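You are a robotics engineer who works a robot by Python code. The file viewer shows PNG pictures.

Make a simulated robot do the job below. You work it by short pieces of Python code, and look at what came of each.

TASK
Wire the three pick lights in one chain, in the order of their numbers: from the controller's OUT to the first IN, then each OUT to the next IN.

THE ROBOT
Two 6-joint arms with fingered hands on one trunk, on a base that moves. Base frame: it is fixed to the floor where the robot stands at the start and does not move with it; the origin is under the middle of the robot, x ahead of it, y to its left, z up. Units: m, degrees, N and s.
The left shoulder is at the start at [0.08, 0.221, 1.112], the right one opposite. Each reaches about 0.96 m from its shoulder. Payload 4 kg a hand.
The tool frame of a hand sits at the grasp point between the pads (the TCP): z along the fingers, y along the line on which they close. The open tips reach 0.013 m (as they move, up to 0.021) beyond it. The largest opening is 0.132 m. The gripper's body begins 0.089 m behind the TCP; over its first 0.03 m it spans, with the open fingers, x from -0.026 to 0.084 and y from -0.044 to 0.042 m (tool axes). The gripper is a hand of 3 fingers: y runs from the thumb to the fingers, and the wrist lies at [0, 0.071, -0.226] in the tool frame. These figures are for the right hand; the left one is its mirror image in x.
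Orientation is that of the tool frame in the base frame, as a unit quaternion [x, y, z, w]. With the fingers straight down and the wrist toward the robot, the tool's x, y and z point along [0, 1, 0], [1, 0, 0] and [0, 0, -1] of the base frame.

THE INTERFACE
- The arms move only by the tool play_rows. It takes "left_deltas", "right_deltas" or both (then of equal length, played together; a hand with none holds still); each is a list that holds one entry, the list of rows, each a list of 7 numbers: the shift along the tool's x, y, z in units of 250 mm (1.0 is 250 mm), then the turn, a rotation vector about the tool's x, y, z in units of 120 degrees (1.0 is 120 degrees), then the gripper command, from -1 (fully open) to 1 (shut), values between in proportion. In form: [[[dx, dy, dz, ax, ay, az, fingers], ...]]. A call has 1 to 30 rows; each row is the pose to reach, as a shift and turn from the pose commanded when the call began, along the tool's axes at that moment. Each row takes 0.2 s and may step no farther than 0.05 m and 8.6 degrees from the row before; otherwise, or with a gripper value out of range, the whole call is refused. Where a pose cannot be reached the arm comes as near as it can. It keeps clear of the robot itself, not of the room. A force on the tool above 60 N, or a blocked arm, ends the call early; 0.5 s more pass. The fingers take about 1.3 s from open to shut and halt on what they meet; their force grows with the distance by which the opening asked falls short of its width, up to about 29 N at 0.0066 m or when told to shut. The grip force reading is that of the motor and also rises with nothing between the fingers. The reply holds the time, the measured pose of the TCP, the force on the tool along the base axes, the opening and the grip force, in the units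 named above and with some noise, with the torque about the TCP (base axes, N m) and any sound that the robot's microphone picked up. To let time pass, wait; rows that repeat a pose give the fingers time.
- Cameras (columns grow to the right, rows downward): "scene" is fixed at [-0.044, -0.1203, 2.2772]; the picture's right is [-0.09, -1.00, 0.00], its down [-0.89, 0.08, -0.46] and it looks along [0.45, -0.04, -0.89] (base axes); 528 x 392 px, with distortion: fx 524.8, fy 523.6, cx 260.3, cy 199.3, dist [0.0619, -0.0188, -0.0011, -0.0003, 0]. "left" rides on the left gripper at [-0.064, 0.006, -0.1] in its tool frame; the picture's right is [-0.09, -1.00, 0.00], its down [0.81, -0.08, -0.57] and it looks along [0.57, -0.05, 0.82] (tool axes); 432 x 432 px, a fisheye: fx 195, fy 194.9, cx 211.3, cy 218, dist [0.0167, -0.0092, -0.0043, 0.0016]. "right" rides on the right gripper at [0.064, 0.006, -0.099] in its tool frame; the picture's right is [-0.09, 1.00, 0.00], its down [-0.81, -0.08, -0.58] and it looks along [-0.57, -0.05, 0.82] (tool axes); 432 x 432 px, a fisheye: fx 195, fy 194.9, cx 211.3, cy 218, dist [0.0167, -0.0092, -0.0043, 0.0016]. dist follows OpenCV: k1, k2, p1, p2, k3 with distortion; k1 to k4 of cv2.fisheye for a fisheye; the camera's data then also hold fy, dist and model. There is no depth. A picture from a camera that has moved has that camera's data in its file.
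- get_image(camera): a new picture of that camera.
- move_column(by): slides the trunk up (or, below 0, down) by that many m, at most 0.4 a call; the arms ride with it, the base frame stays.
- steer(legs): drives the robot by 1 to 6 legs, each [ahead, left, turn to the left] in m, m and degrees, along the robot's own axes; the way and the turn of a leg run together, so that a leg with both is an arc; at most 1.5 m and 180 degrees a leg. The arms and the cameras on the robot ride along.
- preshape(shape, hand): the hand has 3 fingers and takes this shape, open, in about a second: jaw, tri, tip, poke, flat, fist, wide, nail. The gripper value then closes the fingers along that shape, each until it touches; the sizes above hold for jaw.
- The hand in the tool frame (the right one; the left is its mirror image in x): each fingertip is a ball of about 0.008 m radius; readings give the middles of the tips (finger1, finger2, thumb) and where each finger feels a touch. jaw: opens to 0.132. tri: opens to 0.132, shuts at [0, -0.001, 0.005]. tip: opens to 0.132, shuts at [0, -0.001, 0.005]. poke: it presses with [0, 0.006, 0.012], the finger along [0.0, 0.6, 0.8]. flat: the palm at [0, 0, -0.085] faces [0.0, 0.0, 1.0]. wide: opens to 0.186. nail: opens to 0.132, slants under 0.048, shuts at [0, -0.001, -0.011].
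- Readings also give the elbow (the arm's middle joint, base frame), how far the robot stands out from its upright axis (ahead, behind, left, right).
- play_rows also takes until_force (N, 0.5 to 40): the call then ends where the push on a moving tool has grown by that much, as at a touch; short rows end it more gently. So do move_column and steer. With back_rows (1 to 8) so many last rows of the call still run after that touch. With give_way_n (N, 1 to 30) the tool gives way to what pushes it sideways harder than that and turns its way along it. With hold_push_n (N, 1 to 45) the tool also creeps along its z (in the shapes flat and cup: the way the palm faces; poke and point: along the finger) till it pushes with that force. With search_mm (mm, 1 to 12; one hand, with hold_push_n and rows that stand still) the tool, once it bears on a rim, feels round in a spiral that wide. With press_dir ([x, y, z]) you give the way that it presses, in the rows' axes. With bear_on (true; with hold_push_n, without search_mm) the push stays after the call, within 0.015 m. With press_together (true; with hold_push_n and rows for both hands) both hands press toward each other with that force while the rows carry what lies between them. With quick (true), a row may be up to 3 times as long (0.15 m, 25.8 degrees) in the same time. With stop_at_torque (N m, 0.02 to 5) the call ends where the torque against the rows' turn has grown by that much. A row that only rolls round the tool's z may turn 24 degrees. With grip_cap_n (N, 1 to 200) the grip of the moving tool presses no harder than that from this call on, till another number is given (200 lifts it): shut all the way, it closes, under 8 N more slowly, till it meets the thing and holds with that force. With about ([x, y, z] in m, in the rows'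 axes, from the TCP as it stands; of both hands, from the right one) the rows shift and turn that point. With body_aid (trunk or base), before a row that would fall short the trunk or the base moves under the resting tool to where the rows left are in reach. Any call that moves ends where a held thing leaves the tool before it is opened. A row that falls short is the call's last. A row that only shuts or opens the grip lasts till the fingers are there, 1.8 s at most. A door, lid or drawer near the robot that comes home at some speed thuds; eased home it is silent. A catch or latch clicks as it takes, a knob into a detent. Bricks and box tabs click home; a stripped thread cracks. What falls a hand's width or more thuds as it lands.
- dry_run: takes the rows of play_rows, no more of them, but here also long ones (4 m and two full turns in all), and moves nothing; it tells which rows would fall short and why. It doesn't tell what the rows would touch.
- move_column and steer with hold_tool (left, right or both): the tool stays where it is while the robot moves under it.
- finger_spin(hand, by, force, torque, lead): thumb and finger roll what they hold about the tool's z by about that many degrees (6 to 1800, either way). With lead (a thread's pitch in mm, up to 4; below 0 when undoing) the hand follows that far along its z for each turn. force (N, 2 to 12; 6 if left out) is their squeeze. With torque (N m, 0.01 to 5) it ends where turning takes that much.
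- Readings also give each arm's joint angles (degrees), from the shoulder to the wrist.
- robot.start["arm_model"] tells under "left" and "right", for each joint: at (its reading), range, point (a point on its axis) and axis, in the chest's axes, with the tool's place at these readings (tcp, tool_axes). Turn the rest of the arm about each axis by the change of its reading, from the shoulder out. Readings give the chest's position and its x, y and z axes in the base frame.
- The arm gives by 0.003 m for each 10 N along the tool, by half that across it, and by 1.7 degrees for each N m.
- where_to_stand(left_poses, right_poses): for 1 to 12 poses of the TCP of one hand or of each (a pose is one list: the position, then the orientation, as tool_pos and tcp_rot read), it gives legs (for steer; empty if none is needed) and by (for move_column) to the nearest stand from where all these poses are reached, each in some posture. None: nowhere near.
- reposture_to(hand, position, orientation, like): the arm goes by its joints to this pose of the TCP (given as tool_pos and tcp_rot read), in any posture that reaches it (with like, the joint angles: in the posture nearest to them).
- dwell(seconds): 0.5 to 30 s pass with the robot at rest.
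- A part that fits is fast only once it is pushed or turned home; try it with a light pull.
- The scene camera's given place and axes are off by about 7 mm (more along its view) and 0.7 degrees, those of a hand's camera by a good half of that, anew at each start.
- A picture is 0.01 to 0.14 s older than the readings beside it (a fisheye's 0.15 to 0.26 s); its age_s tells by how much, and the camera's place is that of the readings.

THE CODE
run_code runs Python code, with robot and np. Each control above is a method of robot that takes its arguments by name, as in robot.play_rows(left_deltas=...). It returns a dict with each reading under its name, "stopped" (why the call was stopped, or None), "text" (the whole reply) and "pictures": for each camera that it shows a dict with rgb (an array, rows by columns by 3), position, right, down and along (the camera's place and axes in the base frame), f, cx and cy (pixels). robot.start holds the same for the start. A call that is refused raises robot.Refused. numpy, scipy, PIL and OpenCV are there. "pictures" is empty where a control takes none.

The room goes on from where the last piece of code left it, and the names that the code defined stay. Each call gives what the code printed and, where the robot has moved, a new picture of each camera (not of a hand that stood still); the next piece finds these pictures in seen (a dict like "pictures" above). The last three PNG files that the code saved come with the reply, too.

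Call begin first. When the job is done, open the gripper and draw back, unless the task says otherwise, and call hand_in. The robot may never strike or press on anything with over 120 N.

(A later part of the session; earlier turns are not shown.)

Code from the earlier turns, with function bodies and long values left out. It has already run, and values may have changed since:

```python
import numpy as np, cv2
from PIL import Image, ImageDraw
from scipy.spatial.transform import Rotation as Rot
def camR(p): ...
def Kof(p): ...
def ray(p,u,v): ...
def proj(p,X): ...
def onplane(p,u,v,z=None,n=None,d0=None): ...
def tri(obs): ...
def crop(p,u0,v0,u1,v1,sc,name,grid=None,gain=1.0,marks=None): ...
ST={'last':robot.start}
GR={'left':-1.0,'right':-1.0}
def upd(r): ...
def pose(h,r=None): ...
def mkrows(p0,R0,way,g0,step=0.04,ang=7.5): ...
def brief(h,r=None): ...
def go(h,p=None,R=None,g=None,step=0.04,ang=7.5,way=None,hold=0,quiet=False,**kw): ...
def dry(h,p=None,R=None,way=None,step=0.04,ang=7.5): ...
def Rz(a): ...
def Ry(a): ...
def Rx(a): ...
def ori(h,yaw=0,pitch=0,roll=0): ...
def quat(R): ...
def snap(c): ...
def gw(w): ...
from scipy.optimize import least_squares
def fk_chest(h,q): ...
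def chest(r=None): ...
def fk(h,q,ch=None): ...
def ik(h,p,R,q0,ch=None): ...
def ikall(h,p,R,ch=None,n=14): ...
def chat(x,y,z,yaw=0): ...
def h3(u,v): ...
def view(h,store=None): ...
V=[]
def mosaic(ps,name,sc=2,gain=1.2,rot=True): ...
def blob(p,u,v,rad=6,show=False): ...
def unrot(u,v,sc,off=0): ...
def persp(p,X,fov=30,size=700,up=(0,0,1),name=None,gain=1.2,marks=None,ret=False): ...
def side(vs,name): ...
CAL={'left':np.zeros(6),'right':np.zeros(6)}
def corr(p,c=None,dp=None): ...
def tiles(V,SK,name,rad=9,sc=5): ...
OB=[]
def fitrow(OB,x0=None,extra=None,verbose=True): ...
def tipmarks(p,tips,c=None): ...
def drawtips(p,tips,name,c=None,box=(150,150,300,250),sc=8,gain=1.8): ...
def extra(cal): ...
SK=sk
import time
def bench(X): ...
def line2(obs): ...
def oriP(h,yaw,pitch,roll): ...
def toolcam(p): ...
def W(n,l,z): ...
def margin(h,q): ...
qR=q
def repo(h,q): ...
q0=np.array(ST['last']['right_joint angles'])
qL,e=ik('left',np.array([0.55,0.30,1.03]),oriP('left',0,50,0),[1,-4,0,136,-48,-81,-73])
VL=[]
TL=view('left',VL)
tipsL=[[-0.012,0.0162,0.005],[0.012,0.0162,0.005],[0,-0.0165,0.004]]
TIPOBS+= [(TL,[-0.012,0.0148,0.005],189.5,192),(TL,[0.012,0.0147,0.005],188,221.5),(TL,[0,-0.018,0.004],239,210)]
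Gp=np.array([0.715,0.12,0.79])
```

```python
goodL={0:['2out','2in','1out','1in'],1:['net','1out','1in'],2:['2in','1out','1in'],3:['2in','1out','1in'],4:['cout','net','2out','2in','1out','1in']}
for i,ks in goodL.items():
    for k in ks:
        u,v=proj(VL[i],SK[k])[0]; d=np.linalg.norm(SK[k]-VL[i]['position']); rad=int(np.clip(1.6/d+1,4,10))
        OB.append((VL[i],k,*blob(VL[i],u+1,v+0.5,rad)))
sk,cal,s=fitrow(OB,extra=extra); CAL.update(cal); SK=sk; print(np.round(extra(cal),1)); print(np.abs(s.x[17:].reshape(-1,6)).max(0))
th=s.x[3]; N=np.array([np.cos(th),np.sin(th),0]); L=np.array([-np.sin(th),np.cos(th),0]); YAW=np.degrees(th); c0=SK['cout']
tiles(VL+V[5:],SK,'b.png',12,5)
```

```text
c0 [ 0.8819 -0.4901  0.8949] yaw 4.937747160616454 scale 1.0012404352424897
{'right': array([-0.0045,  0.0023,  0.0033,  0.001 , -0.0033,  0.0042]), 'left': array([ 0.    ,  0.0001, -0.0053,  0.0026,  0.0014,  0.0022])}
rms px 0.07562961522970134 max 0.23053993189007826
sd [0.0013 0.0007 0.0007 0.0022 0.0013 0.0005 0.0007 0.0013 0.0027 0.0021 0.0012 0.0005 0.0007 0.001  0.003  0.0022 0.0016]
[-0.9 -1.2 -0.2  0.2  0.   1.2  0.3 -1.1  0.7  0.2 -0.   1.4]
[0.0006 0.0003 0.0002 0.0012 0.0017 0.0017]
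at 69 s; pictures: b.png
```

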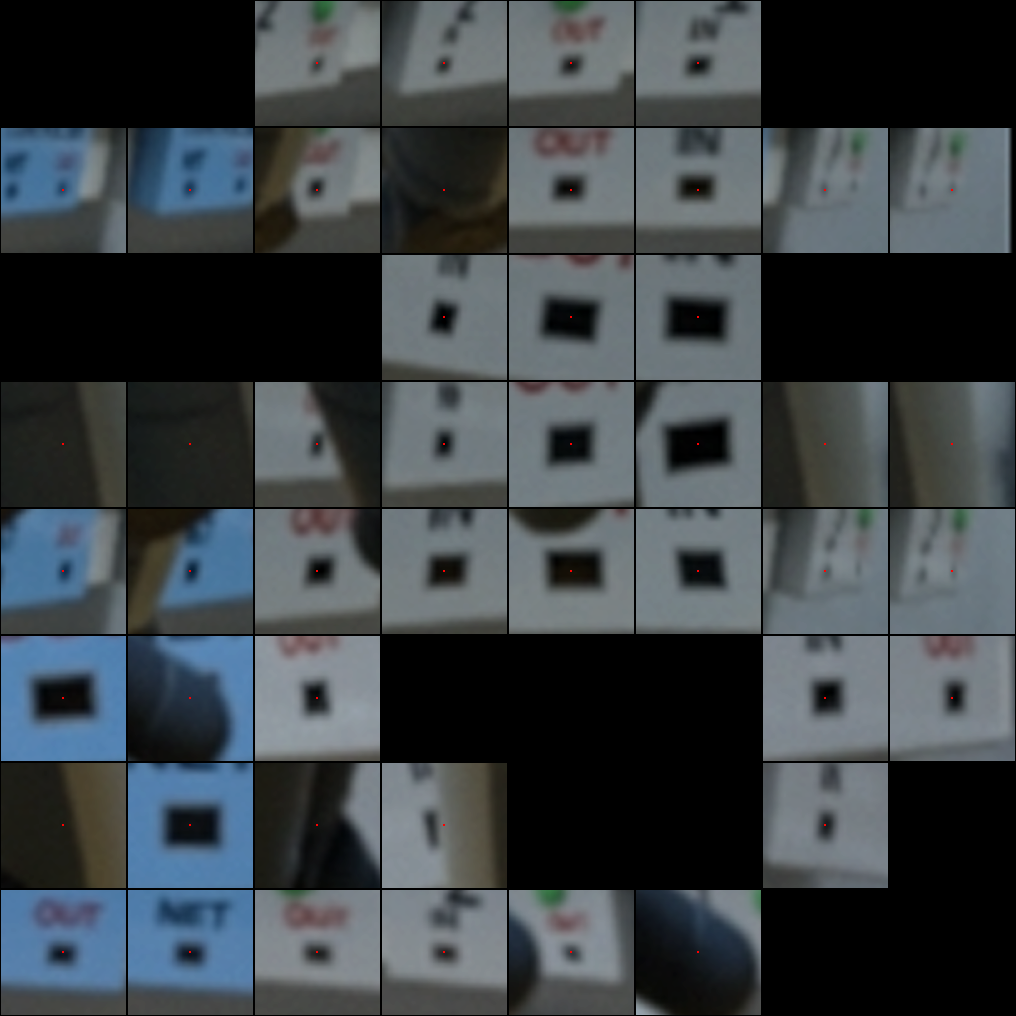

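```python
lib5=r'''
from scipy.ndimage import gaussian_filter
DIM=dict(Lb=0.023,w=0.0135,t=0.010,Ln=0.0125,nw=0.0115,nt=0.008,Lc=0.012,r0=0.0035,r1=0.0026)
def plugR(yaw,pitch,roll):
    """columns: axis (to tip), wide direction, thin direction; roll 0 = lying flat, 90 = on its narrow side"""
    return Rz(yaw)@Ry(-pitch)@Rx(roll)
def polys(D):
    def box(x0,x1,w,t): return np.array([[1,0,0,x1],[-1,0,0,-x0],[0,1,0,w/2],[0,-1,0,w/2],[0,0,1,t/2],[0,0,-1,t/2]],float)
    h=D['Lb']/2; body=box(-h,h,D['w'],D['t']); nose=box(h-0.001,h+D['Ln'],D['nw'],D['nt'])
    ch=D.get('ch',0.0013); e=h+D['Ln']; s2=np.sqrt(.5)
    nose=np.vstack([nose]+[[s2,s2*a,s2*b,s2*(e+(D['nw'] if a else D['nt'])/2-ch)] for a,b in((1,0),(-1,0),(0,1),(0,-1))])
    k=(D['r0']-D['r1'])/D['Lc']
    boot=np.array([[1,0,0,-h+.001],[-1,0,0,h+D['Lc']]]+[[-k,np.cos(a),np.sin(a),D['r0']+k*h] for a in np.arange(8)*np.pi/4])
    cab=np.array([[1,0,0,-h],[-1,0,0,h+D['Lc']+0.012]]+[[0,np.cos(a),np.sin(a),0.002] for a in np.arange(8)*np.pi/4])
    return [body,nose,boot,cab]
def rays(p,uv):
    x=(uv[:,0]-p['cx'])/p['f']; y=(uv[:,1]-p['cy'])/p['fy']; td=np.maximum(np.hypot(x,y),1e-9); k=p['dist']; t=td.copy()
    for _ in range(12): t=td/(1+k[0]*t**2+k[1]*t**4+k[2]*t**6+k[3]*t**8)
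    return np.stack([np.sin(t)*x/td,np.sin(t)*y/td,np.cos(t)],1)@camR(p).T
def cast(o,d,P):
    best=np.full(len(d),np.inf); lab=np.zeros(len(d),int); off=1
    for pl in P:
        den=d@pl[:,:3].T; num=pl[:,3]-pl[:,:3]@o
        with np.errstate(divide='ignore',invalid='ignore'): t=num/den
        ti=np.where(den<0,t,-np.inf); tn=ti.max(1); tf=np.where(den>0,t,np.inf).min(1)
        hit=(tn<tf)&(tn>0)&(tn<best); best[hit]=tn[hit]; lab[hit]=off+ti.argmax(1)[hit]; off+=len(pl)
    return lab,best
def corners(D):
    h=D['Lb']/2; out=[]
    for x0,x1,w,t in((-h,h,D['w'],D['t']),(h,h+D['Ln'],D['nw'],D['nt'])):
        out.append(np.array([[x,a*w/2,b*t/2] for x in(x0,x1) for a,b in((1,1),(1,-1),(-1,-1),(-1,1))]))
    return out
class PV:
    def __init__(s,p,X,R,D,pad=4,ss=3,maskfn=None,back=0.008,sig=0.85):
        s.p=p; C=np.vstack(corners(D)+[[[-D['Lb']/2-back,0,0]]]); m=proj(p,C@R.T+X)
        u0,v0=np.floor(m.min(0)-pad-3).astype(int); u1,v1=np.ceil(m.max(0)+pad+4).astype(int)
        u0=max(u0,0);v0=max(v0,0);u1=min(u1,432);v1=min(v1,432)
        s.box=(u0,v0,u1,v1); s.ss=ss; s.sh=(v1-v0,u1-u0); s.sig=sig
        uu,vv=np.meshgrid((np.arange(s.sh[1]*ss)+.5)/ss-.5+u0,(np.arange(s.sh[0]*ss)+.5)/ss-.5+v0)
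        rng=np.random.default_rng(0); uv=np.stack([uu.ravel(),vv.ravel()],1)+(rng.random((uu.size,2))-.5)/ss
        s.d=rays(p,uv)
        mk=np.zeros(s.sh,np.uint8); cv2.fillConvexPoly(mk,cv2.convexHull(np.round(m-[u0,v0]).astype(np.int32)),1)
        s.mk=cv2.dilate(mk,cv2.getStructuringElement(cv2.MORPH_ELLIPSE,(2*pad+1,)*2))>0
        if maskfn is not None: s.mk&=maskfn(p)[v0:v1,u0:u1]
        s.im=p['rgb'][v0:v1,u0:u1].astype(float)
        yy,xx=np.mgrid[-1:1:s.sh[0]*1j,-1:1:s.sh[1]*1j]; s.bas=np.stack([xx*0+1,xx,yy,xx*yy,xx*xx,yy*yy],2)
    def res(s,X,R,D,full=False):
        P=polys(D); lab,_=cast(R.T@(s.p['position']-X),s.d@R,P); n=1+sum(len(q) for q in P)
        H,Wd=s.sh; ss=s.ss; pix=(np.arange(H*ss)[:,None]//ss*Wd+np.arange(Wd*ss)[None,:]//ss).ravel()
        cov=np.bincount(pix*n+lab,minlength=H*Wd*n).reshape(H,Wd,n)/ss**2
        use=np.flatnonzero(cov.sum((0,1))>0); cov=gaussian_filter(cov[...,use],(s.sig,s.sig,0),mode='nearest')
        part=np.repeat(np.arange(4),[len(q) for q in P])[use[1:]-1]
        pc=np.stack([cov[...,1:][...,part==k].sum(2) for k in range(4)],2)
        Af=np.concatenate([cov[...,:1]*s.bas,pc,cov[...,1:]],2); A=Af[s.mk]; y=s.im[s.mk]
        lam=np.r_[np.full(10,1e-3),np.full(A.shape[1]-10,0.7)]
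        c=np.linalg.solve(A.T@A+np.diag(lam),A.T@y)
        if full: return Af@c
        return (A@c-y).ravel()
def fitplug(views,X,R,D=None,dims=(),iters=2,prior=None,**kw):
    D=dict(D or DIM); X=np.array(X,float)
    for it in range(iters):
        pv=[PV(p,X,R,D,**kw) for p in views]
        def un(x):
            D2=dict(D)
            for k,v in zip(dims,x[6:]): D2[k]=D[k]+v*1e-3
            return X+R@x[:3]*1e-3,R@Rot.from_rotvec(x[3:6]*[0.12,0.05,0.05]).as_matrix(),D2
        def f(x):
            a=un(x); r=np.concatenate([q.res(*a) for q in pv])/6
            r=np.sign(r)*np.sqrt(2*(np.sqrt(1+r*r)-1))
            return np.r_[r,prior(a[0],a[1])] if prior else r
        x=np.zeros(6+len(dims)); r=f(x); mu=1e-3
        for k in range(14):
            J=np.stack([(f(x+e*.2)-f(x-e*.2))/.4 for e in np.eye(len(x))],1); Hh=J.T@J
            dx=-np.linalg.solve(Hh+mu*np.diag(np.diag(Hh))+np.eye(len(x)),J.T@r); dx*=min(1,1.5/np.abs(dx).max())
            c=[(np.sum(f(x+a*dx)**2),a) for a in(0.5,1,2,3.5)]; cb,a=min(c)
            if cb>=r@r: break
            x=x+a*dx; r=f(x)
            if np.abs(a*dx).max()<0.02: break
        X,R,D=un(x)
    return X,R,D,float(np.sqrt(np.mean(r**2)))
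def ypr(R):
    a=R[:,0]; yaw=np.degrees(np.arctan2(a[1],a[0])); pit=np.degrees(np.arcsin(a[2])); M=plugR(yaw,pit,0).T@R
    return np.round([yaw,pit,np.degrees(np.arctan2(M[2,1],M[1,1]))%180],1)
def showplug(views,X,R,name,D=None,span=0.07,size=450,gain=1.4,up=(0,0,1),extra=None,centre=None):
    D=D or DIM; top=[];bot=[]
    for p in views:
        c=X if centre is None else centre
        d=np.linalg.norm(c-p['position']); v=persp(p,c,np.degrees(2*np.arctan(span/2/d)),size,up=up,gain=gain); im=v['rgb'].copy()
        for C,col in zip(corners(D),((255,0,0),(0,0,255))):
            m=proj(v,C@R.T+X)
            for i,j in[(0,1),(1,2),(2,3),(3,0),(4,5),(5,6),(6,7),(7,4),(0,4),(1,5),(2,6),(3,7)]:
                cv2.line(im,tuple(np.round(m[i]*8).astype(int)),tuple(np.round(m[j]*8).astype(int)),col,1,cv2.LINE_AA,3)
        if extra is not None:
            for poly in extra:
                m=proj(v,poly); cv2.polylines(im,[np.round(m*8).astype(np.int32)],True,(0,255,0),1,cv2.LINE_AA,3)
        top.append(v['rgb']);bot.append(im)
    Image.fromarray(np.vstack([np.hstack(top),np.hstack(bot)])).save(name)
'''
open('/workdir/lib5.py','w').write(lib5); exec(lib5)
vy=[corr(V[6]),corr(V[3]),corr(V[1])]
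t0=time.time()
X,R,D,e=fitplug(vy,[0.7405,-0.353,0.789],plugR(86,0,90),dims=('Lb','w','t','Ln','nw','nt','r0'))
print(time.time()-t0,X,ypr(R),{k:round(v*1000,1) for k,v in D.items()},e); YB=(X,R)
showplug(vy,X,R,'a.png',D)
vg=[corr(VL[2]),corr(VL[3]),corr(VL[1])]
Ag=persp(vg[0],Gp,60);Bg=persp(vg[1],Gp,50)
g1=tri([(Ag,280,390),(Bg,340,450)]);g2=tri([(Ag,413,320),(Bg,398,265)]);print(g1,g2)
X,R,D,e=fitplug(vg,g1[0],plugR(55,0,60),dims=('Lb','w','t','Ln','nw','nt','r0'))
print(X,ypr(R),{k:round(v*1000,1) for k,v in D.items()},e); GB=(X,R)
showplug(vg,X,R,'b.png',D)
```

```text
9.975565910339355 [ 0.7409 -0.3525  0.7891] [83.9 -0.7 86.2] {'Lb': np.float64(23.0), 'w': np.float64(12.5), 't': np.float64(11.2), 'Ln': np.float64(12.8), 'nw': np.float64(10.8), 'nt': np.float64(9.7), 'Lc': 12.0, 'r0': np.float64(3.3), 'r1': 2.6} 0.8472967205721412
(array([0.6937, 0.1298, 0.7949]), [0.00013635880894674143, 0.0001363588089468009]) (array([0.725 , 0.1058, 0.7986]), [0.0003783543875533767, 0.00037835438755340735])
[0.6933 0.1308 0.7891] [54.6 -3.  50.8] {'Lb': np.float64(24.0), 'w': np.float64(18.1), 't': np.float64(10.1), 'Ln': np.float64(13.6), 'nw': np.float64(14.4), 'nt': np.float64(8.0), 'Lc': 12.0, 'r0': np.float64(4.2), 'r1': 2.6} 0.7971265108454708
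at 69 s; pictures: a.png, b.png
```

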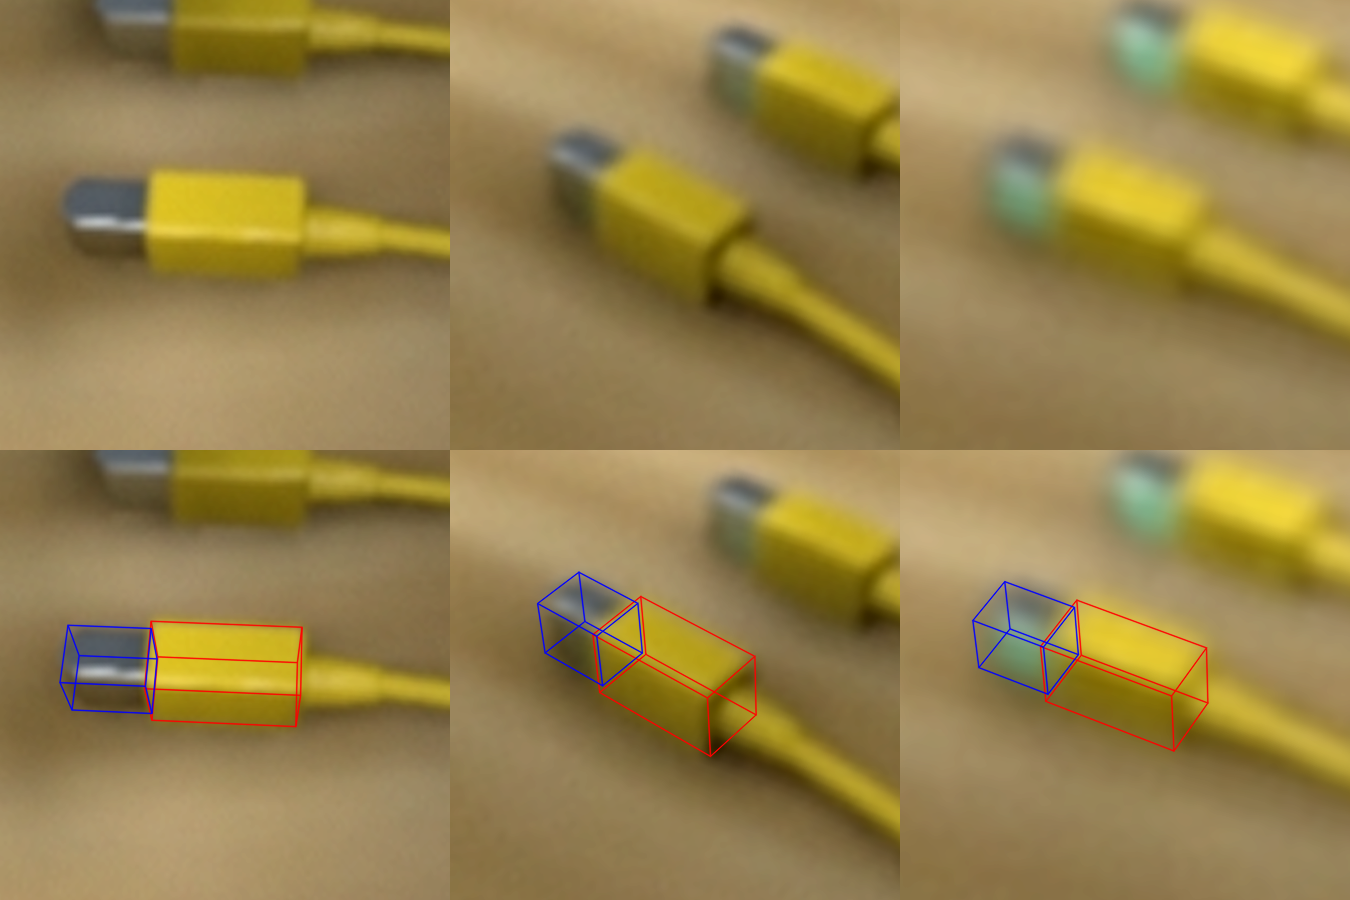

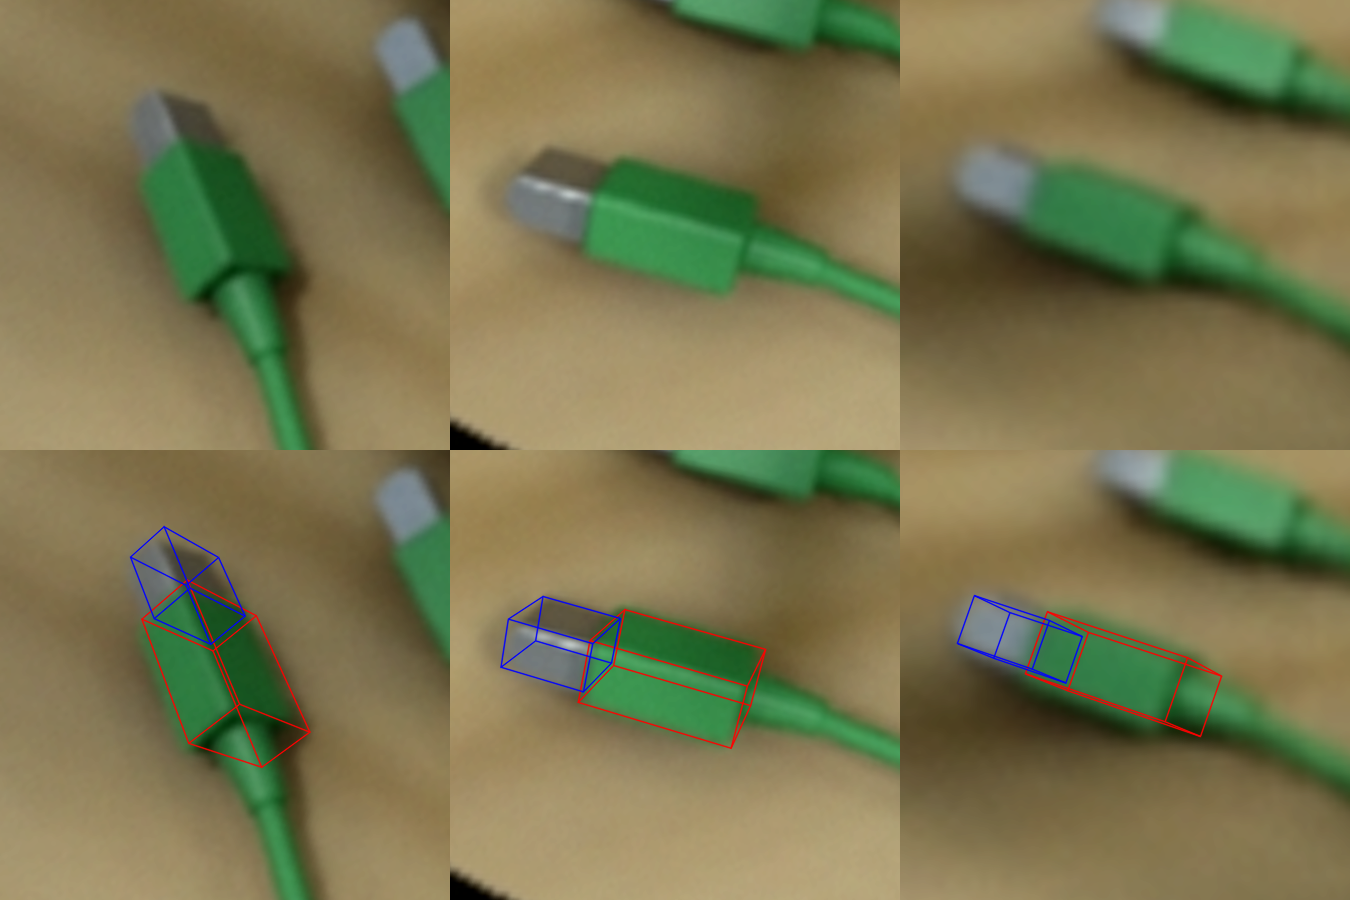

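```python
go('left',way=[([0.60,0.05,1.0],oriP('left',-15,50,0),None),([0.55,0.22,1.13],oriP('left',-10,55,0),None)])
q,e=ik('right',np.array([0.56,-0.28,1.12]),oriP('right',35,45,0),ST['last']['right_joint angles']); print(q,e)
go('right',[0.56,-0.28,1.12],oriP('right',35,45,0))
print(ST['last']['robot x, y, heading'],ST['last']['stands out'])
```

```text
left t 71.7 pos [0.5448, 0.2228, 1.1262] q [0.883, -0.078, 0.46, 0.042] F [0.3, -0.2, -0.4] T [0.0, 0.0, 0.03] w 0.1315 gf 0.1 J [-7.3, -4.5, 0.0, 140.8, -38.0, -82.0, -85.9] stopped: None
[  16.612     5.5248    0.      134.4083    1.4336  -82.8189 -123.9136] 3.3371273521319264e-12
right t 73.1 pos [0.5631, -0.2781, 1.1201] q [-0.277, 0.882, 0.115, 0.364] F [0.3, -0.7, -0.4] T [0.02, 0.0, 0.0] w 0.0696 gf 0.1 J [16.3, 5.7, 0.0, 134.7, 1.1, -83.2, -123.6] stopped: None
[0.0013, 0.0001, -0.4] [0.605, 0.29, 0.308, 0.378]
at 73 s; pictures: scene, right, left
```

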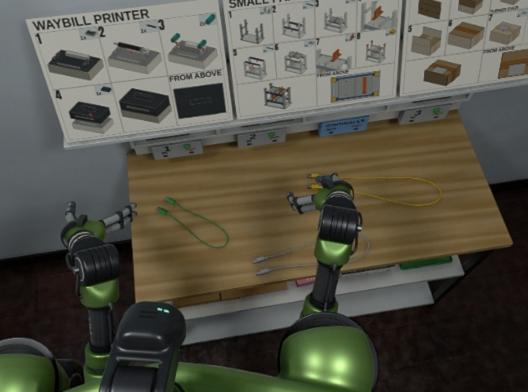

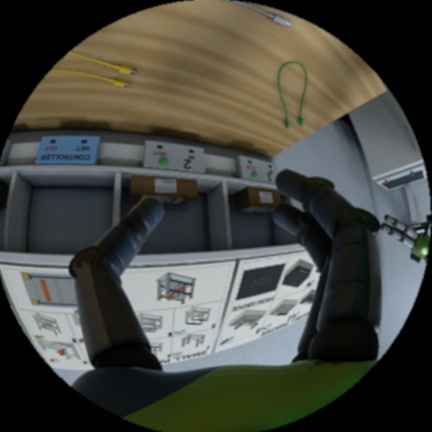

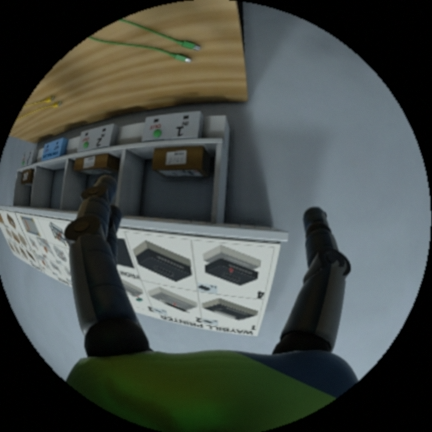

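```python
def base():
    x,y,hd=ST['last']['robot x, y, heading']; return np.array([x,y,0.]),hd
def drive(n,l,hd=None,**kw):
    b,h0=base(); hd=YAW if hd is None else hd
    if abs(hd-h0)>1.0:
        upd(robot.steer(legs=[[0,0,float(hd-h0)]],**kw)); b,h0=base()
    d=Rz(h0).T@(W(n,l,0)-b)
    r=upd(robot.steer(legs=[[float(d[0]),float(d[1]),0]],**kw)); b,h0=base(); print('base',bench(b)[:2],h0,r['stopped'],r['stands out'])
drive(-0.83,0.03)
r=upd(robot.move_column(by=-0.16)); print(r['chest position'],r['stopped'])
drive(-0.76,0.03)
brief('left');brief('right'); print(ST['last']['chest position'],ST['last']['chest axes'])
```

```text
base [-0.8277  0.0198] 5.7 None [0.605, 0.29, 0.309, 0.376]
[0.0579, -0.5422, 1.2516] None
base [-0.7635  0.0283] 5.7 None [0.604, 0.29, 0.308, 0.378]
left t 81.5 pos [0.6407, -0.2476, 0.9662] q [0.886, -0.033, 0.462, 0.018] F [0.2, 0.8, 0.8] T [0.02, 0.0, 0.01] w 0.1315 gf 0.0 J [-7.3, -4.5, 0.0, 140.9, -38.1, -82.1, -85.9] stopped: None
right t 81.5 pos [0.7084, -0.7442, 0.9597] q [-0.322, 0.866, 0.134, 0.358] F [0.5, 0.6, 0.9] T [-0.01, -0.02, -0.02] w 0.0696 gf 0.0 J [16.3, 5.6, 0.0, 134.6, 1.2, -83.2, -123.6] stopped: None
[0.1219, -0.5243, 1.2522] [[0.9948, 0.1014, -0.0009], [-0.1014, 0.9948, 0.0003], [0.0009, -0.0002, 1.0]]
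at 81 s; pictures: scene, right, left
```

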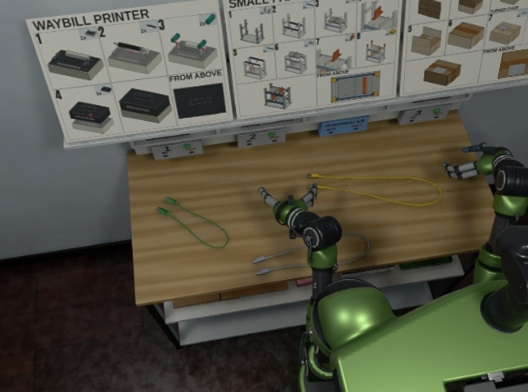

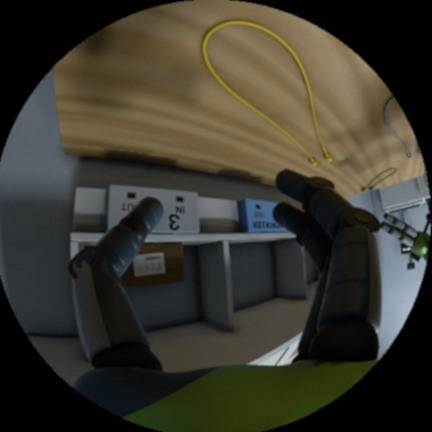

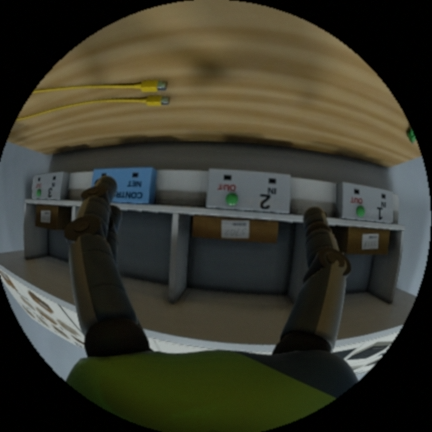

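```python
view('right',V);view('left',VL)
tiles([V[-1],VL[-1]],SK,'b.png',12,5)
for p,yaw,pit in [([0.78,-0.37,0.85],-60,50),([0.77,-0.37,0.85],-75,50),([0.76,-0.37,0.85],-90,50)]:
    q,e=ik('left',np.array(p),oriP('left',yaw,pit,0),ST['last']['left_joint angles']); print(q,e,fk('left',q)[2][[3,5]].ravel())
```

```text
[  -0.6163   13.803     0.       99.0951   18.7226  -55.135  -138.1511] 3.975734100037294e-10 [ 0.304  -0.2855  0.8965  0.6323 -0.2557  0.9951]
[   3.163    18.0235    0.       93.0903   35.9427  -61.6119 -157.2682] 3.997887704345359e-09 [ 0.3285 -0.2732  0.9068  0.6569 -0.2213  0.9951]
[   5.1959   23.4607    0.       84.9823   47.6823  -70.3638 -172.    ] 0.004883071523430194 [ 0.3589 -0.2618  0.9228  0.689  -0.1976  0.9955]
at 83 s; pictures: scene, b.png
```

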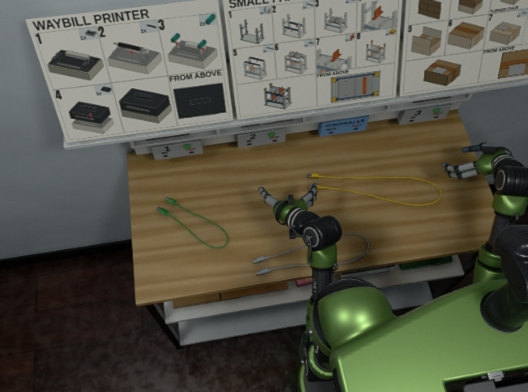

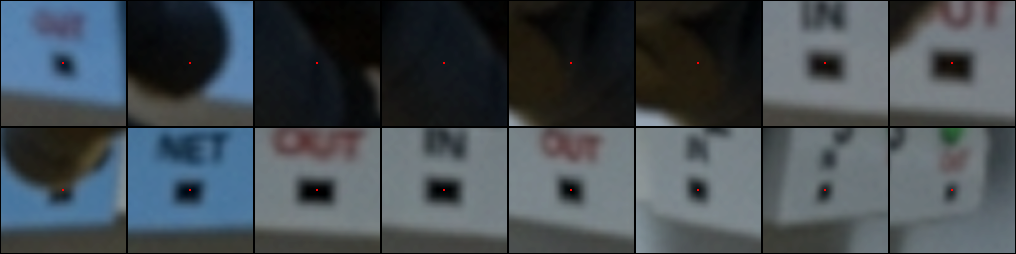

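```python
go('left',g=gw(0.04),quiet=True)
go('left',[0.74,-0.36,0.88],oriP('left',-60,50,0)); view('left',VL)
go('left',[0.765,-0.385,0.835],oriP('left',-82,48,0)); view('left',VL)
side([persp(corr(VL[-2]),[0.76,-0.34,0.79],40,gain=1.5),persp(corr(VL[-1]),[0.76,-0.34,0.79],50,gain=1.5)],'a.png')
```

```text
left t 87.0 pos [0.7376, -0.3603, 0.8799] q [0.785, -0.454, 0.367, 0.209] F [0.5, 0.3, 0.7] T [-0.01, 0.0, -0.04] w 0.039 gf 0.1 J [1.2, 9.3, 0.0, 110.8, 19.0, -62.1, -137.5] stopped: None
left t 88.7 pos [0.7671, -0.3851, 0.8347] q [0.689, -0.599, 0.306, 0.269] F [-0.2, 0.2, -0.2] T [0.02, -0.01, 0.01] w 0.039 gf 0.0 J [2.0, 19.9, 0.0, 89.1, 39.3, -63.8, -164.2] stopped: None
at 89 s; pictures: scene, left, a.png
```

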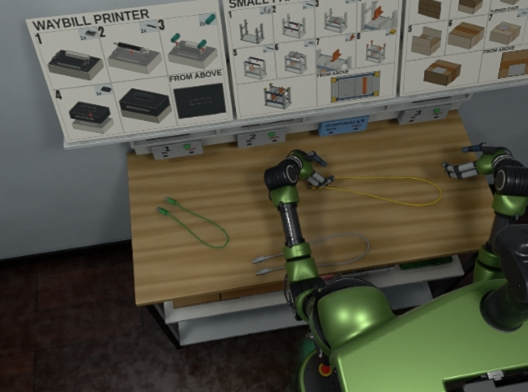

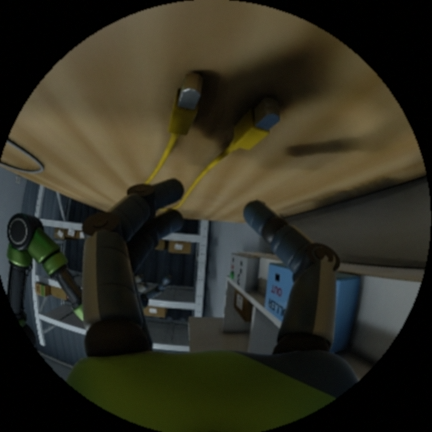

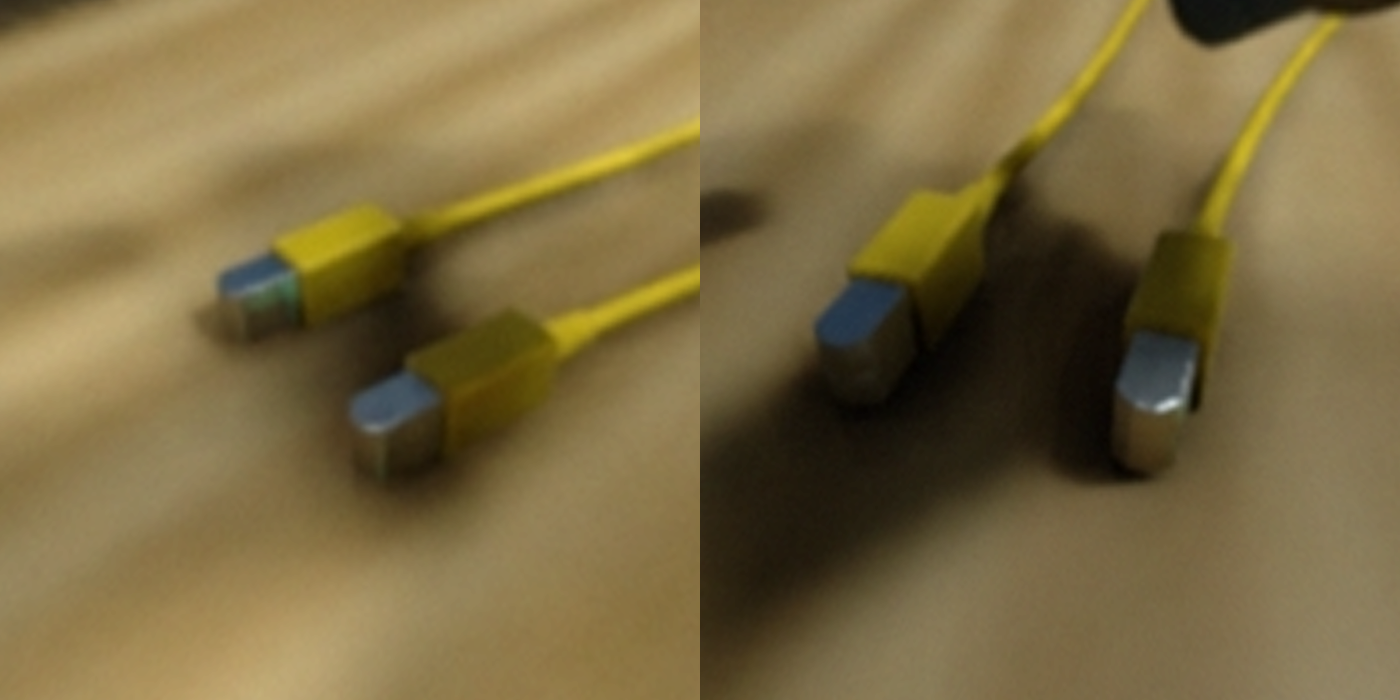

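```python
lib6=r'''
def fitplug(views,X,R,D=None,dims=(),iters=2,prior=None,sv=0.4,maxit=12,**kw):
    D=dict(D or DIM); X=np.array(X,float); nv=len(views); nd=len(dims); dv=np.zeros((nv,2))
    ax=[]
    for p in views:
        z=X-p['position']; z/=np.linalg.norm(z); a=np.cross(z,p['down']); a/=np.linalg.norm(a); ax.append(np.stack([a,np.cross(z,a)],1)*1e-3)
    for it in range(iters):
        pv=[PV(p,X+ax[i]@dv[i],R,D,**kw) for i,p in enumerate(views)]
        def un(x):
            D2=dict(D)
            for k,v in zip(dims,x[6:6+nd]): D2[k]=D[k]+v*1e-3
            return X+R@x[:3]*1e-3,R@Rot.from_rotvec(x[3:6]*[0.12,0.05,0.05]).as_matrix(),D2
        def fv(i,x):
            a=un(x); d=dv[i]+(x[6+nd+2*i:8+nd+2*i] if nv>1 else 0); r=pv[i].res(a[0]+ax[i]@d,a[1],a[2])/6
            return np.sign(r)*np.sqrt(2*(np.sqrt(1+r*r)-1))
        def fp(x):
            a=un(x); r=(dv.ravel()+x[6+nd:])/sv*5 if nv>1 else np.zeros(0)
            return np.r_[r,5*np.array(prior(a[0],a[1]))] if prior else r
        def f(x): return np.concatenate([fv(i,x) for i in range(nv)]+[fp(x)])
        n=6+nd+(2*nv if nv>1 else 0); x=np.zeros(n); r=f(x); E=np.eye(n)*.2
        for k in range(maxit):
            Js=[]
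            for i in range(nv):
                J=np.zeros((int(pv[i].mk.sum())*3,n))
                for j in list(range(6+nd))+([6+nd+2*i,7+nd+2*i] if nv>1 else []): J[:,j]=(fv(i,x+E[j])-fv(i,x-E[j]))/.4
                Js.append(J)
            Js.append(np.stack([(fp(x+e)-fp(x-e))/.4 for e in E],1)); J=np.vstack(Js); Hh=J.T@J
            dx=-np.linalg.solve(Hh+1e-3*np.diag(np.diag(Hh))+np.eye(n),J.T@r); dx*=min(1,1.0/np.abs(dx).max())
            cb,a=min((np.sum(f(x+a*dx)**2),a) for a in(0.5,1,2,3.5))
            if cb>=r@r: break
            x=x+a*dx; r=f(x)
            if np.abs(a*dx).max()<0.03: break
        X,R,D=un(x)
        if nv>1: dv=dv+x[6+nd:].reshape(-1,2)
    ST['dv']=dv
    return X,R,D,float(np.sqrt(np.mean(r**2)))
def polys(D):
    def box(x0,x1,w,t): return np.array([[1,0,0,x1],[-1,0,0,-x0],[0,1,0,w/2],[0,-1,0,w/2],[0,0,1,t/2],[0,0,-1,t/2]],float)
    h=D['Lb']/2; body=box(-h,h,D['w'],D['t']); nose=box(h-0.001,h+D['Ln'],D['nw'],D['nt'])
    e=h+D['Ln']; s2=np.sqrt(.5)
    nose=np.vstack([nose]+[[s2,s2*a,s2*b,s2*(e+(D['nw']/2-0.001 if a else D['nt']/2-0.002))] for a,b in((1,0),(-1,0),(0,1),(0,-1))])
    k=(D['r0']-D['r1'])/D['Lc']
    boot=np.array([[1,0,0,-h+.001],[-1,0,0,h+D['Lc']]]+[[-k,np.cos(a),np.sin(a),D['r0']+k*h] for a in np.arange(8)*np.pi/4])
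    cab=np.array([[1,0,0,-h],[-1,0,0,h+D['Lc']+0.012]]+[[0,np.cos(a),np.sin(a),0.002] for a in np.arange(8)*np.pi/4])
    return [body,nose,boot,cab]
'''
open('/workdir/lib6.py','w').write(lib6); exec(lib6)
vy=[corr(V[6]),corr(V[3]),corr(VL[-2]),corr(VL[-1])]
t0=time.time()
X,R,D,e=fitplug(vy,YB[0],plugR(84,0,90),dims=('Lb','w','t','Ln','nw','nt','r0'))
print(time.time()-t0,X,ypr(R),{k:round(float(v)*1000,1) for k,v in D.items()},e,ST['dv']); YB=(X,R)
showplug(vy,X,R,'a.png',D,size=400,span=0.05)
X,R,D,e=fitplug(vy,YB[0]+[0.04,0.002,0],plugR(84,0,90),dims=('Lb','w','t','Ln','nw','nt','r0'))
print(time.time()-t0,X,ypr(R),{k:round(float(v)*1000,1) for k,v in D.items()},e,ST['dv']); YA=(X,R)
showplug(vy,X,R,'b.png',D,size=400,span=0.05)
```

```text
38.24743032455444 [ 0.7427 -0.3521  0.7876] [85.3  1.6 88.4] {'Lb': 23.1, 'w': 12.1, 't': 11.1, 'Ln': 12.6, 'nw': 9.4, 'nt': 8.9, 'Lc': 12.0, 'r0': 3.5, 'r1': 2.6} 0.9017872421903053 [[ 0.2024  0.9347]
 [-1.0421  0.3969]
 [-0.0234 -0.0214]
 [-1.4835 -0.6912]]
74.91368103027344 [ 0.7838 -0.3554  0.7858] [84.4  0.2 77.9] {'Lb': 19.4, 'w': 16.9, 't': 10.2, 'Ln': 14.6, 'nw': 13.5, 'nt': 8.1, 'Lc': 12.0, 'r0': 8.1, 'r1': 2.6} 0.9198278887234179 [[ 0.0284  0.7036]
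 [-0.4757  0.6797]
 [ 0.0939  0.11  ]
 [-0.8686 -1.187 ]]
at 89 s; pictures: a.png, b.png
```

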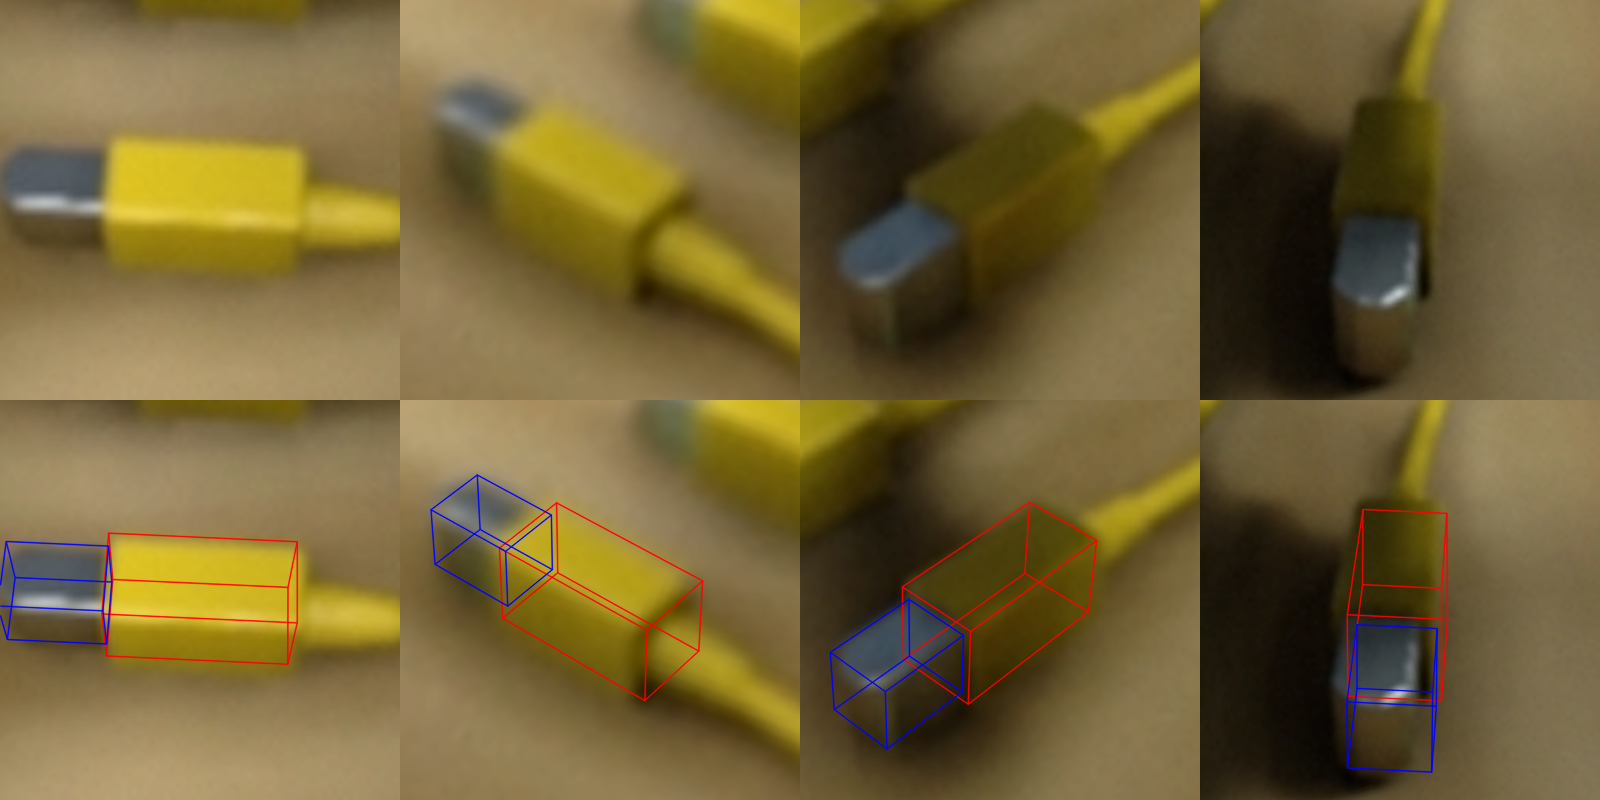

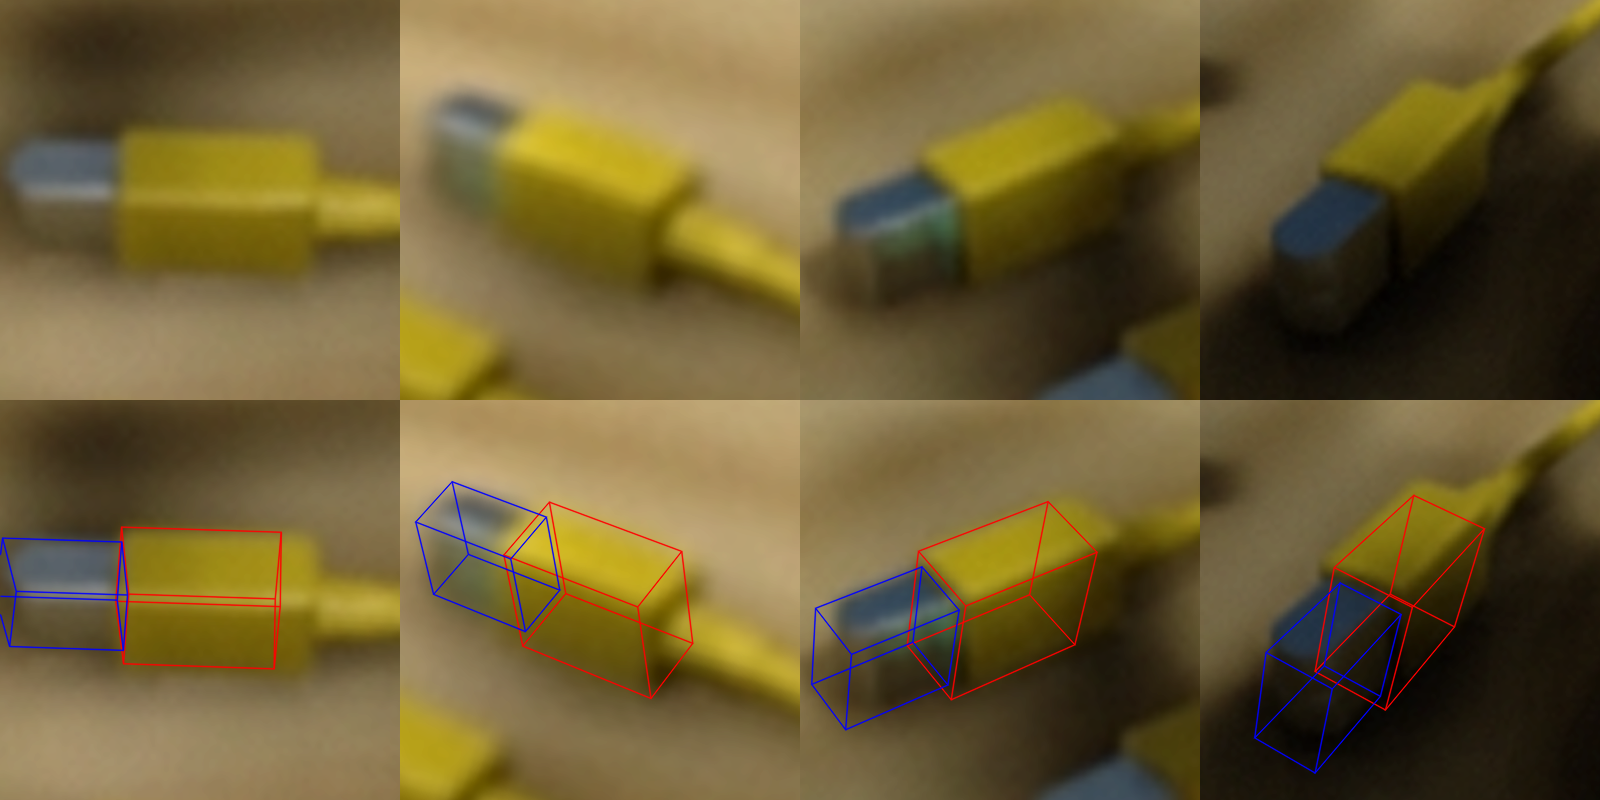

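```python
lib7=r'''
def vviews(views,X,span=0.05,size=400,gain=1.4,up=(0,0,1)):
    return [persp(p,X,np.degrees(2*np.arctan(span/2/np.linalg.norm(X-p['position']))),size,up=up,gain=gain) for p in views]
def mp(code,D):
    """'b f + -': part(b body,n nose) end(f,r) sign wide, sign thin; or 'tip','boot'"""
    h=D['Lb']/2
    if code=='tip': return np.array([h+D['Ln'],0,0])
    if code=='boot': return np.array([-h-D['Lc'],0,0])
    if code=='rear': return np.array([-h,0,0])
    sg={'+':1,'-':-1,'0':0}; a,b=sg[code[2]],sg[code[3]]
    if code[0]=='b': return np.array([h if code[1]=='f' else -h,a*D['w']/2,b*D['t']/2])
    if code[1]=='t': return np.array([h+D['Ln'],a*D['nw']/2,b*(D['nt']/2-0.002)])
    return np.array([h+(D['Ln']-0.002 if code[1]=='f' else 0),a*D['nw']/2,b*D['nt']/2])
def fitpts(vv,obs,X,R,D=None,dims=(),prior=None,sv=0.4,verbose=True):
    D=dict(D or DIM); X=np.array(X,float); nd=len(dims); nv=len(vv)
    mm=[np.linalg.norm(X-v['position'])/v['f']*1000 for v in vv]
    def un(x):
        D2=dict(D)
        for k,v in zip(dims,x[6:6+nd]): D2[k]=D[k]+v*1e-3
        return X+x[:3]*1e-3,R@Rot.from_rotvec(x[3:6]*.05).as_matrix(),D2
    def f(x):
        X2,R2,D2=un(x); r=[]
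        for i,o in enumerate(obs):
            for c,uv in o.items(): r+=list(((proj(vv[i],X2+R2@mp(c,D2))[0]-uv)*mm[i]+x[6+nd+2*i:8+nd+2*i])/0.3)
        r+=list(x[6+nd:]/sv)+list(x[6:6+nd]/2)
        if prior: r+=list(prior(X2,R2))
        return np.array(r)
    s=least_squares(f,np.zeros(6+nd+2*nv),loss='soft_l1',f_scale=1.5); X2,R2,D2=un(s.x)
    if verbose:
        sd=np.sqrt(np.diag(np.linalg.pinv(s.jac.T@s.jac)))
        print('X',X2,'ypr',ypr(R2),{k:round(float(D2[k])*1000,1) for k in dims},'rms mm',round(float(np.sqrt(np.mean(s.fun[:2*sum(map(len,obs))]**2))*.3),2),'sd mm',np.round(sd[:3],1),'sd deg',np.round(np.degrees(sd[3:6]*.05),1),'dv',np.round(s.x[6+nd:],1))
    return X2,R2,D2
'''
open('/workdir/lib7.py','w').write(lib7); exec(lib7)
vv=vviews(vy,YA[0])
obs=[{'bf++':(123,132),'br++':(318,136),'bf+-':(120,198),'br+-':(317,204),'bf--':(120,268),'br--':(311,274),'nt+0':(10,168),'nr++':(120,140),'nr--':(117,250)},
{'bf++':(145,107),'br++':(292,177),'bf+-':(102,150),'br+-':(260,215),'br--':(252,290)},
{'bf++':(120,157),'br++':(272,98),'bf+-':(162,195),'br+-':(318,132),'bf--':(167,282),'nt+0':(42,222)},
{'bf++':(122,167),'br++':(222,82),'bf+-':(197,185),'bf--':(205,278),'nt+0':(88,248),'nr++':(127,181),'nr+-':(186,192)}]
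X,R,D=fitpts(vv,obs,YA[0],plugR(84,0,90),dims=('Lb','w','t','Ln','nw','nt'),sv=0.7); YA=(X,R)
showplug(vy,X,R,'b.png',D,size=400,span=0.05)
```

```text
X [ 0.782  -0.3572  0.7879] ypr [83.4  0.3 93.1] {'Lb': 23.5, 'w': 12.5, 't': 10.2, 'Ln': 13.4, 'nw': 10.3, 'nt': 7.9} rms mm 0.42 sd mm [0.7 0.5 0.8] sd deg [1.  0.6 0.6] dv [ 0.3  0.6 -0.9  0.6  0.2  0.1 -1.1 -1. ]
at 89 s; pictures: b.png
```

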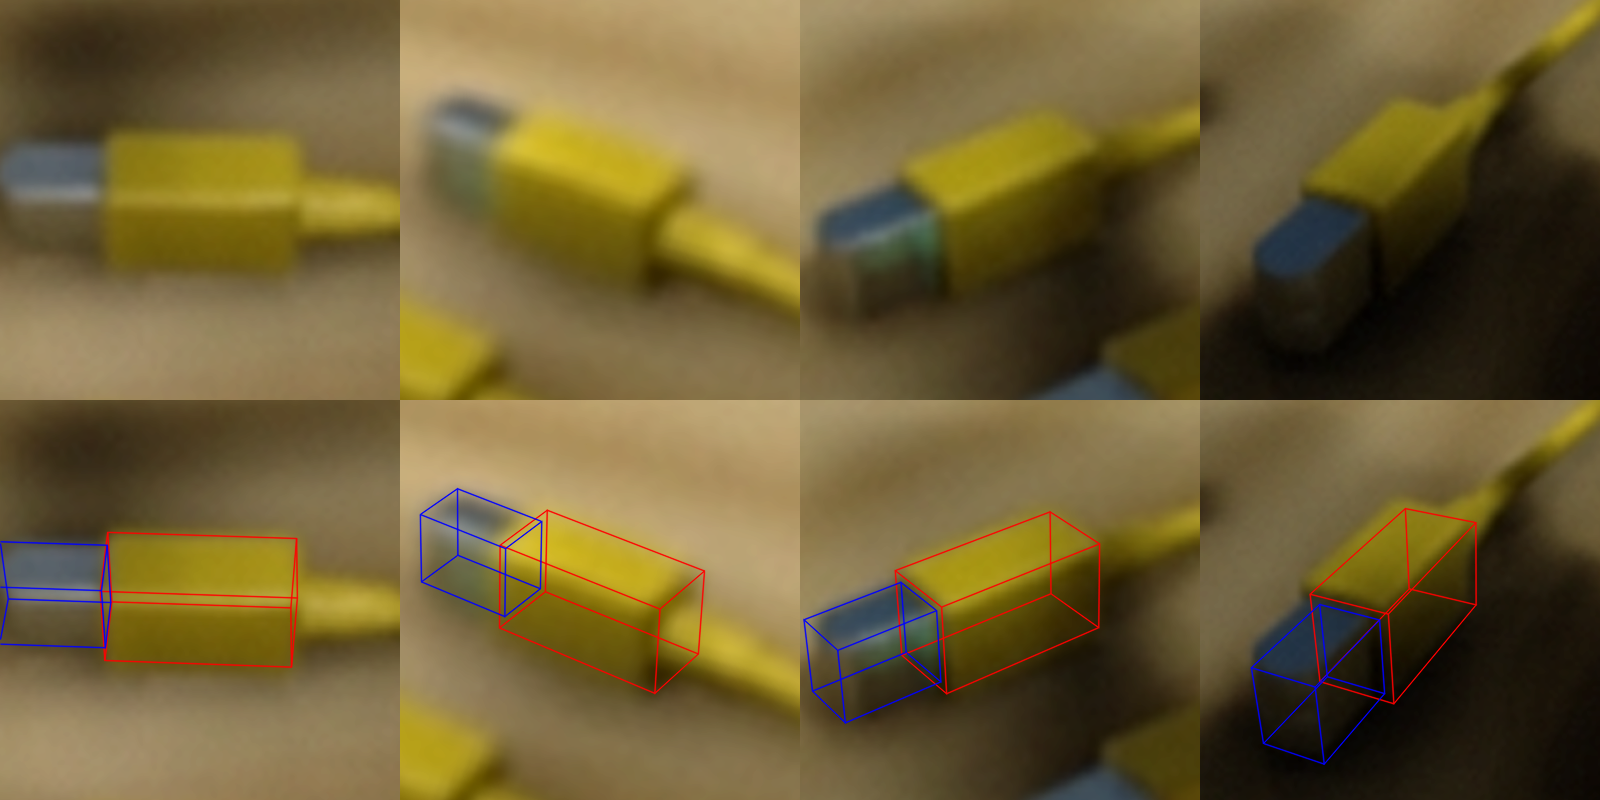

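```python
DIM.update(Lb=0.0235,w=0.013,t=0.0102,Ln=0.0125,nw=0.011,nt=0.0078); ZT=0.7813
go('left',way=[([0.75,-0.36,0.90],None,None),(W(-0.20,0.24,0.95),oriP('left',-55,55,0),None)])
upd(robot.preshape(shape='tip',hand='right')); GR['right']=-1.0
go('right',g=gw(0.012),quiet=True)
RI=oriP('right',YAW,8,90)
dry('right',way=[(W(-0.16,-0.1,0.95),oriP('right',25,25,45),None),(W(-0.16,0,0.92),RI,None)])
```

```text
left t 91.0 pos [0.6646, -0.2665, 0.9515] q [0.786, -0.41, 0.41, 0.213] F [-1.0, 0.3, -1.3] T [-0.01, -0.01, 0.01] w 0.039 gf 0.1 J [18.0, 4.8, 0.0, 127.0, 30.7, -74.3, -139.2] stopped: None
right hand would fall short: row 7, 8 (row 7: joint 5 at its end (1 is at the shoulder); short by 0.019 m and 7.0 degrees; another posture of the arm reaches the last pose; with body_aid the robot looks for a place from which the rows are in reach)
right fingertips at the last pose, as now bent (base frame): [[0.711, -0.498, 0.934], [0.735, -0.499, 0.935], [0.723, -0.499, 0.907]]
at 95 s; pictures: scene, right, left
```

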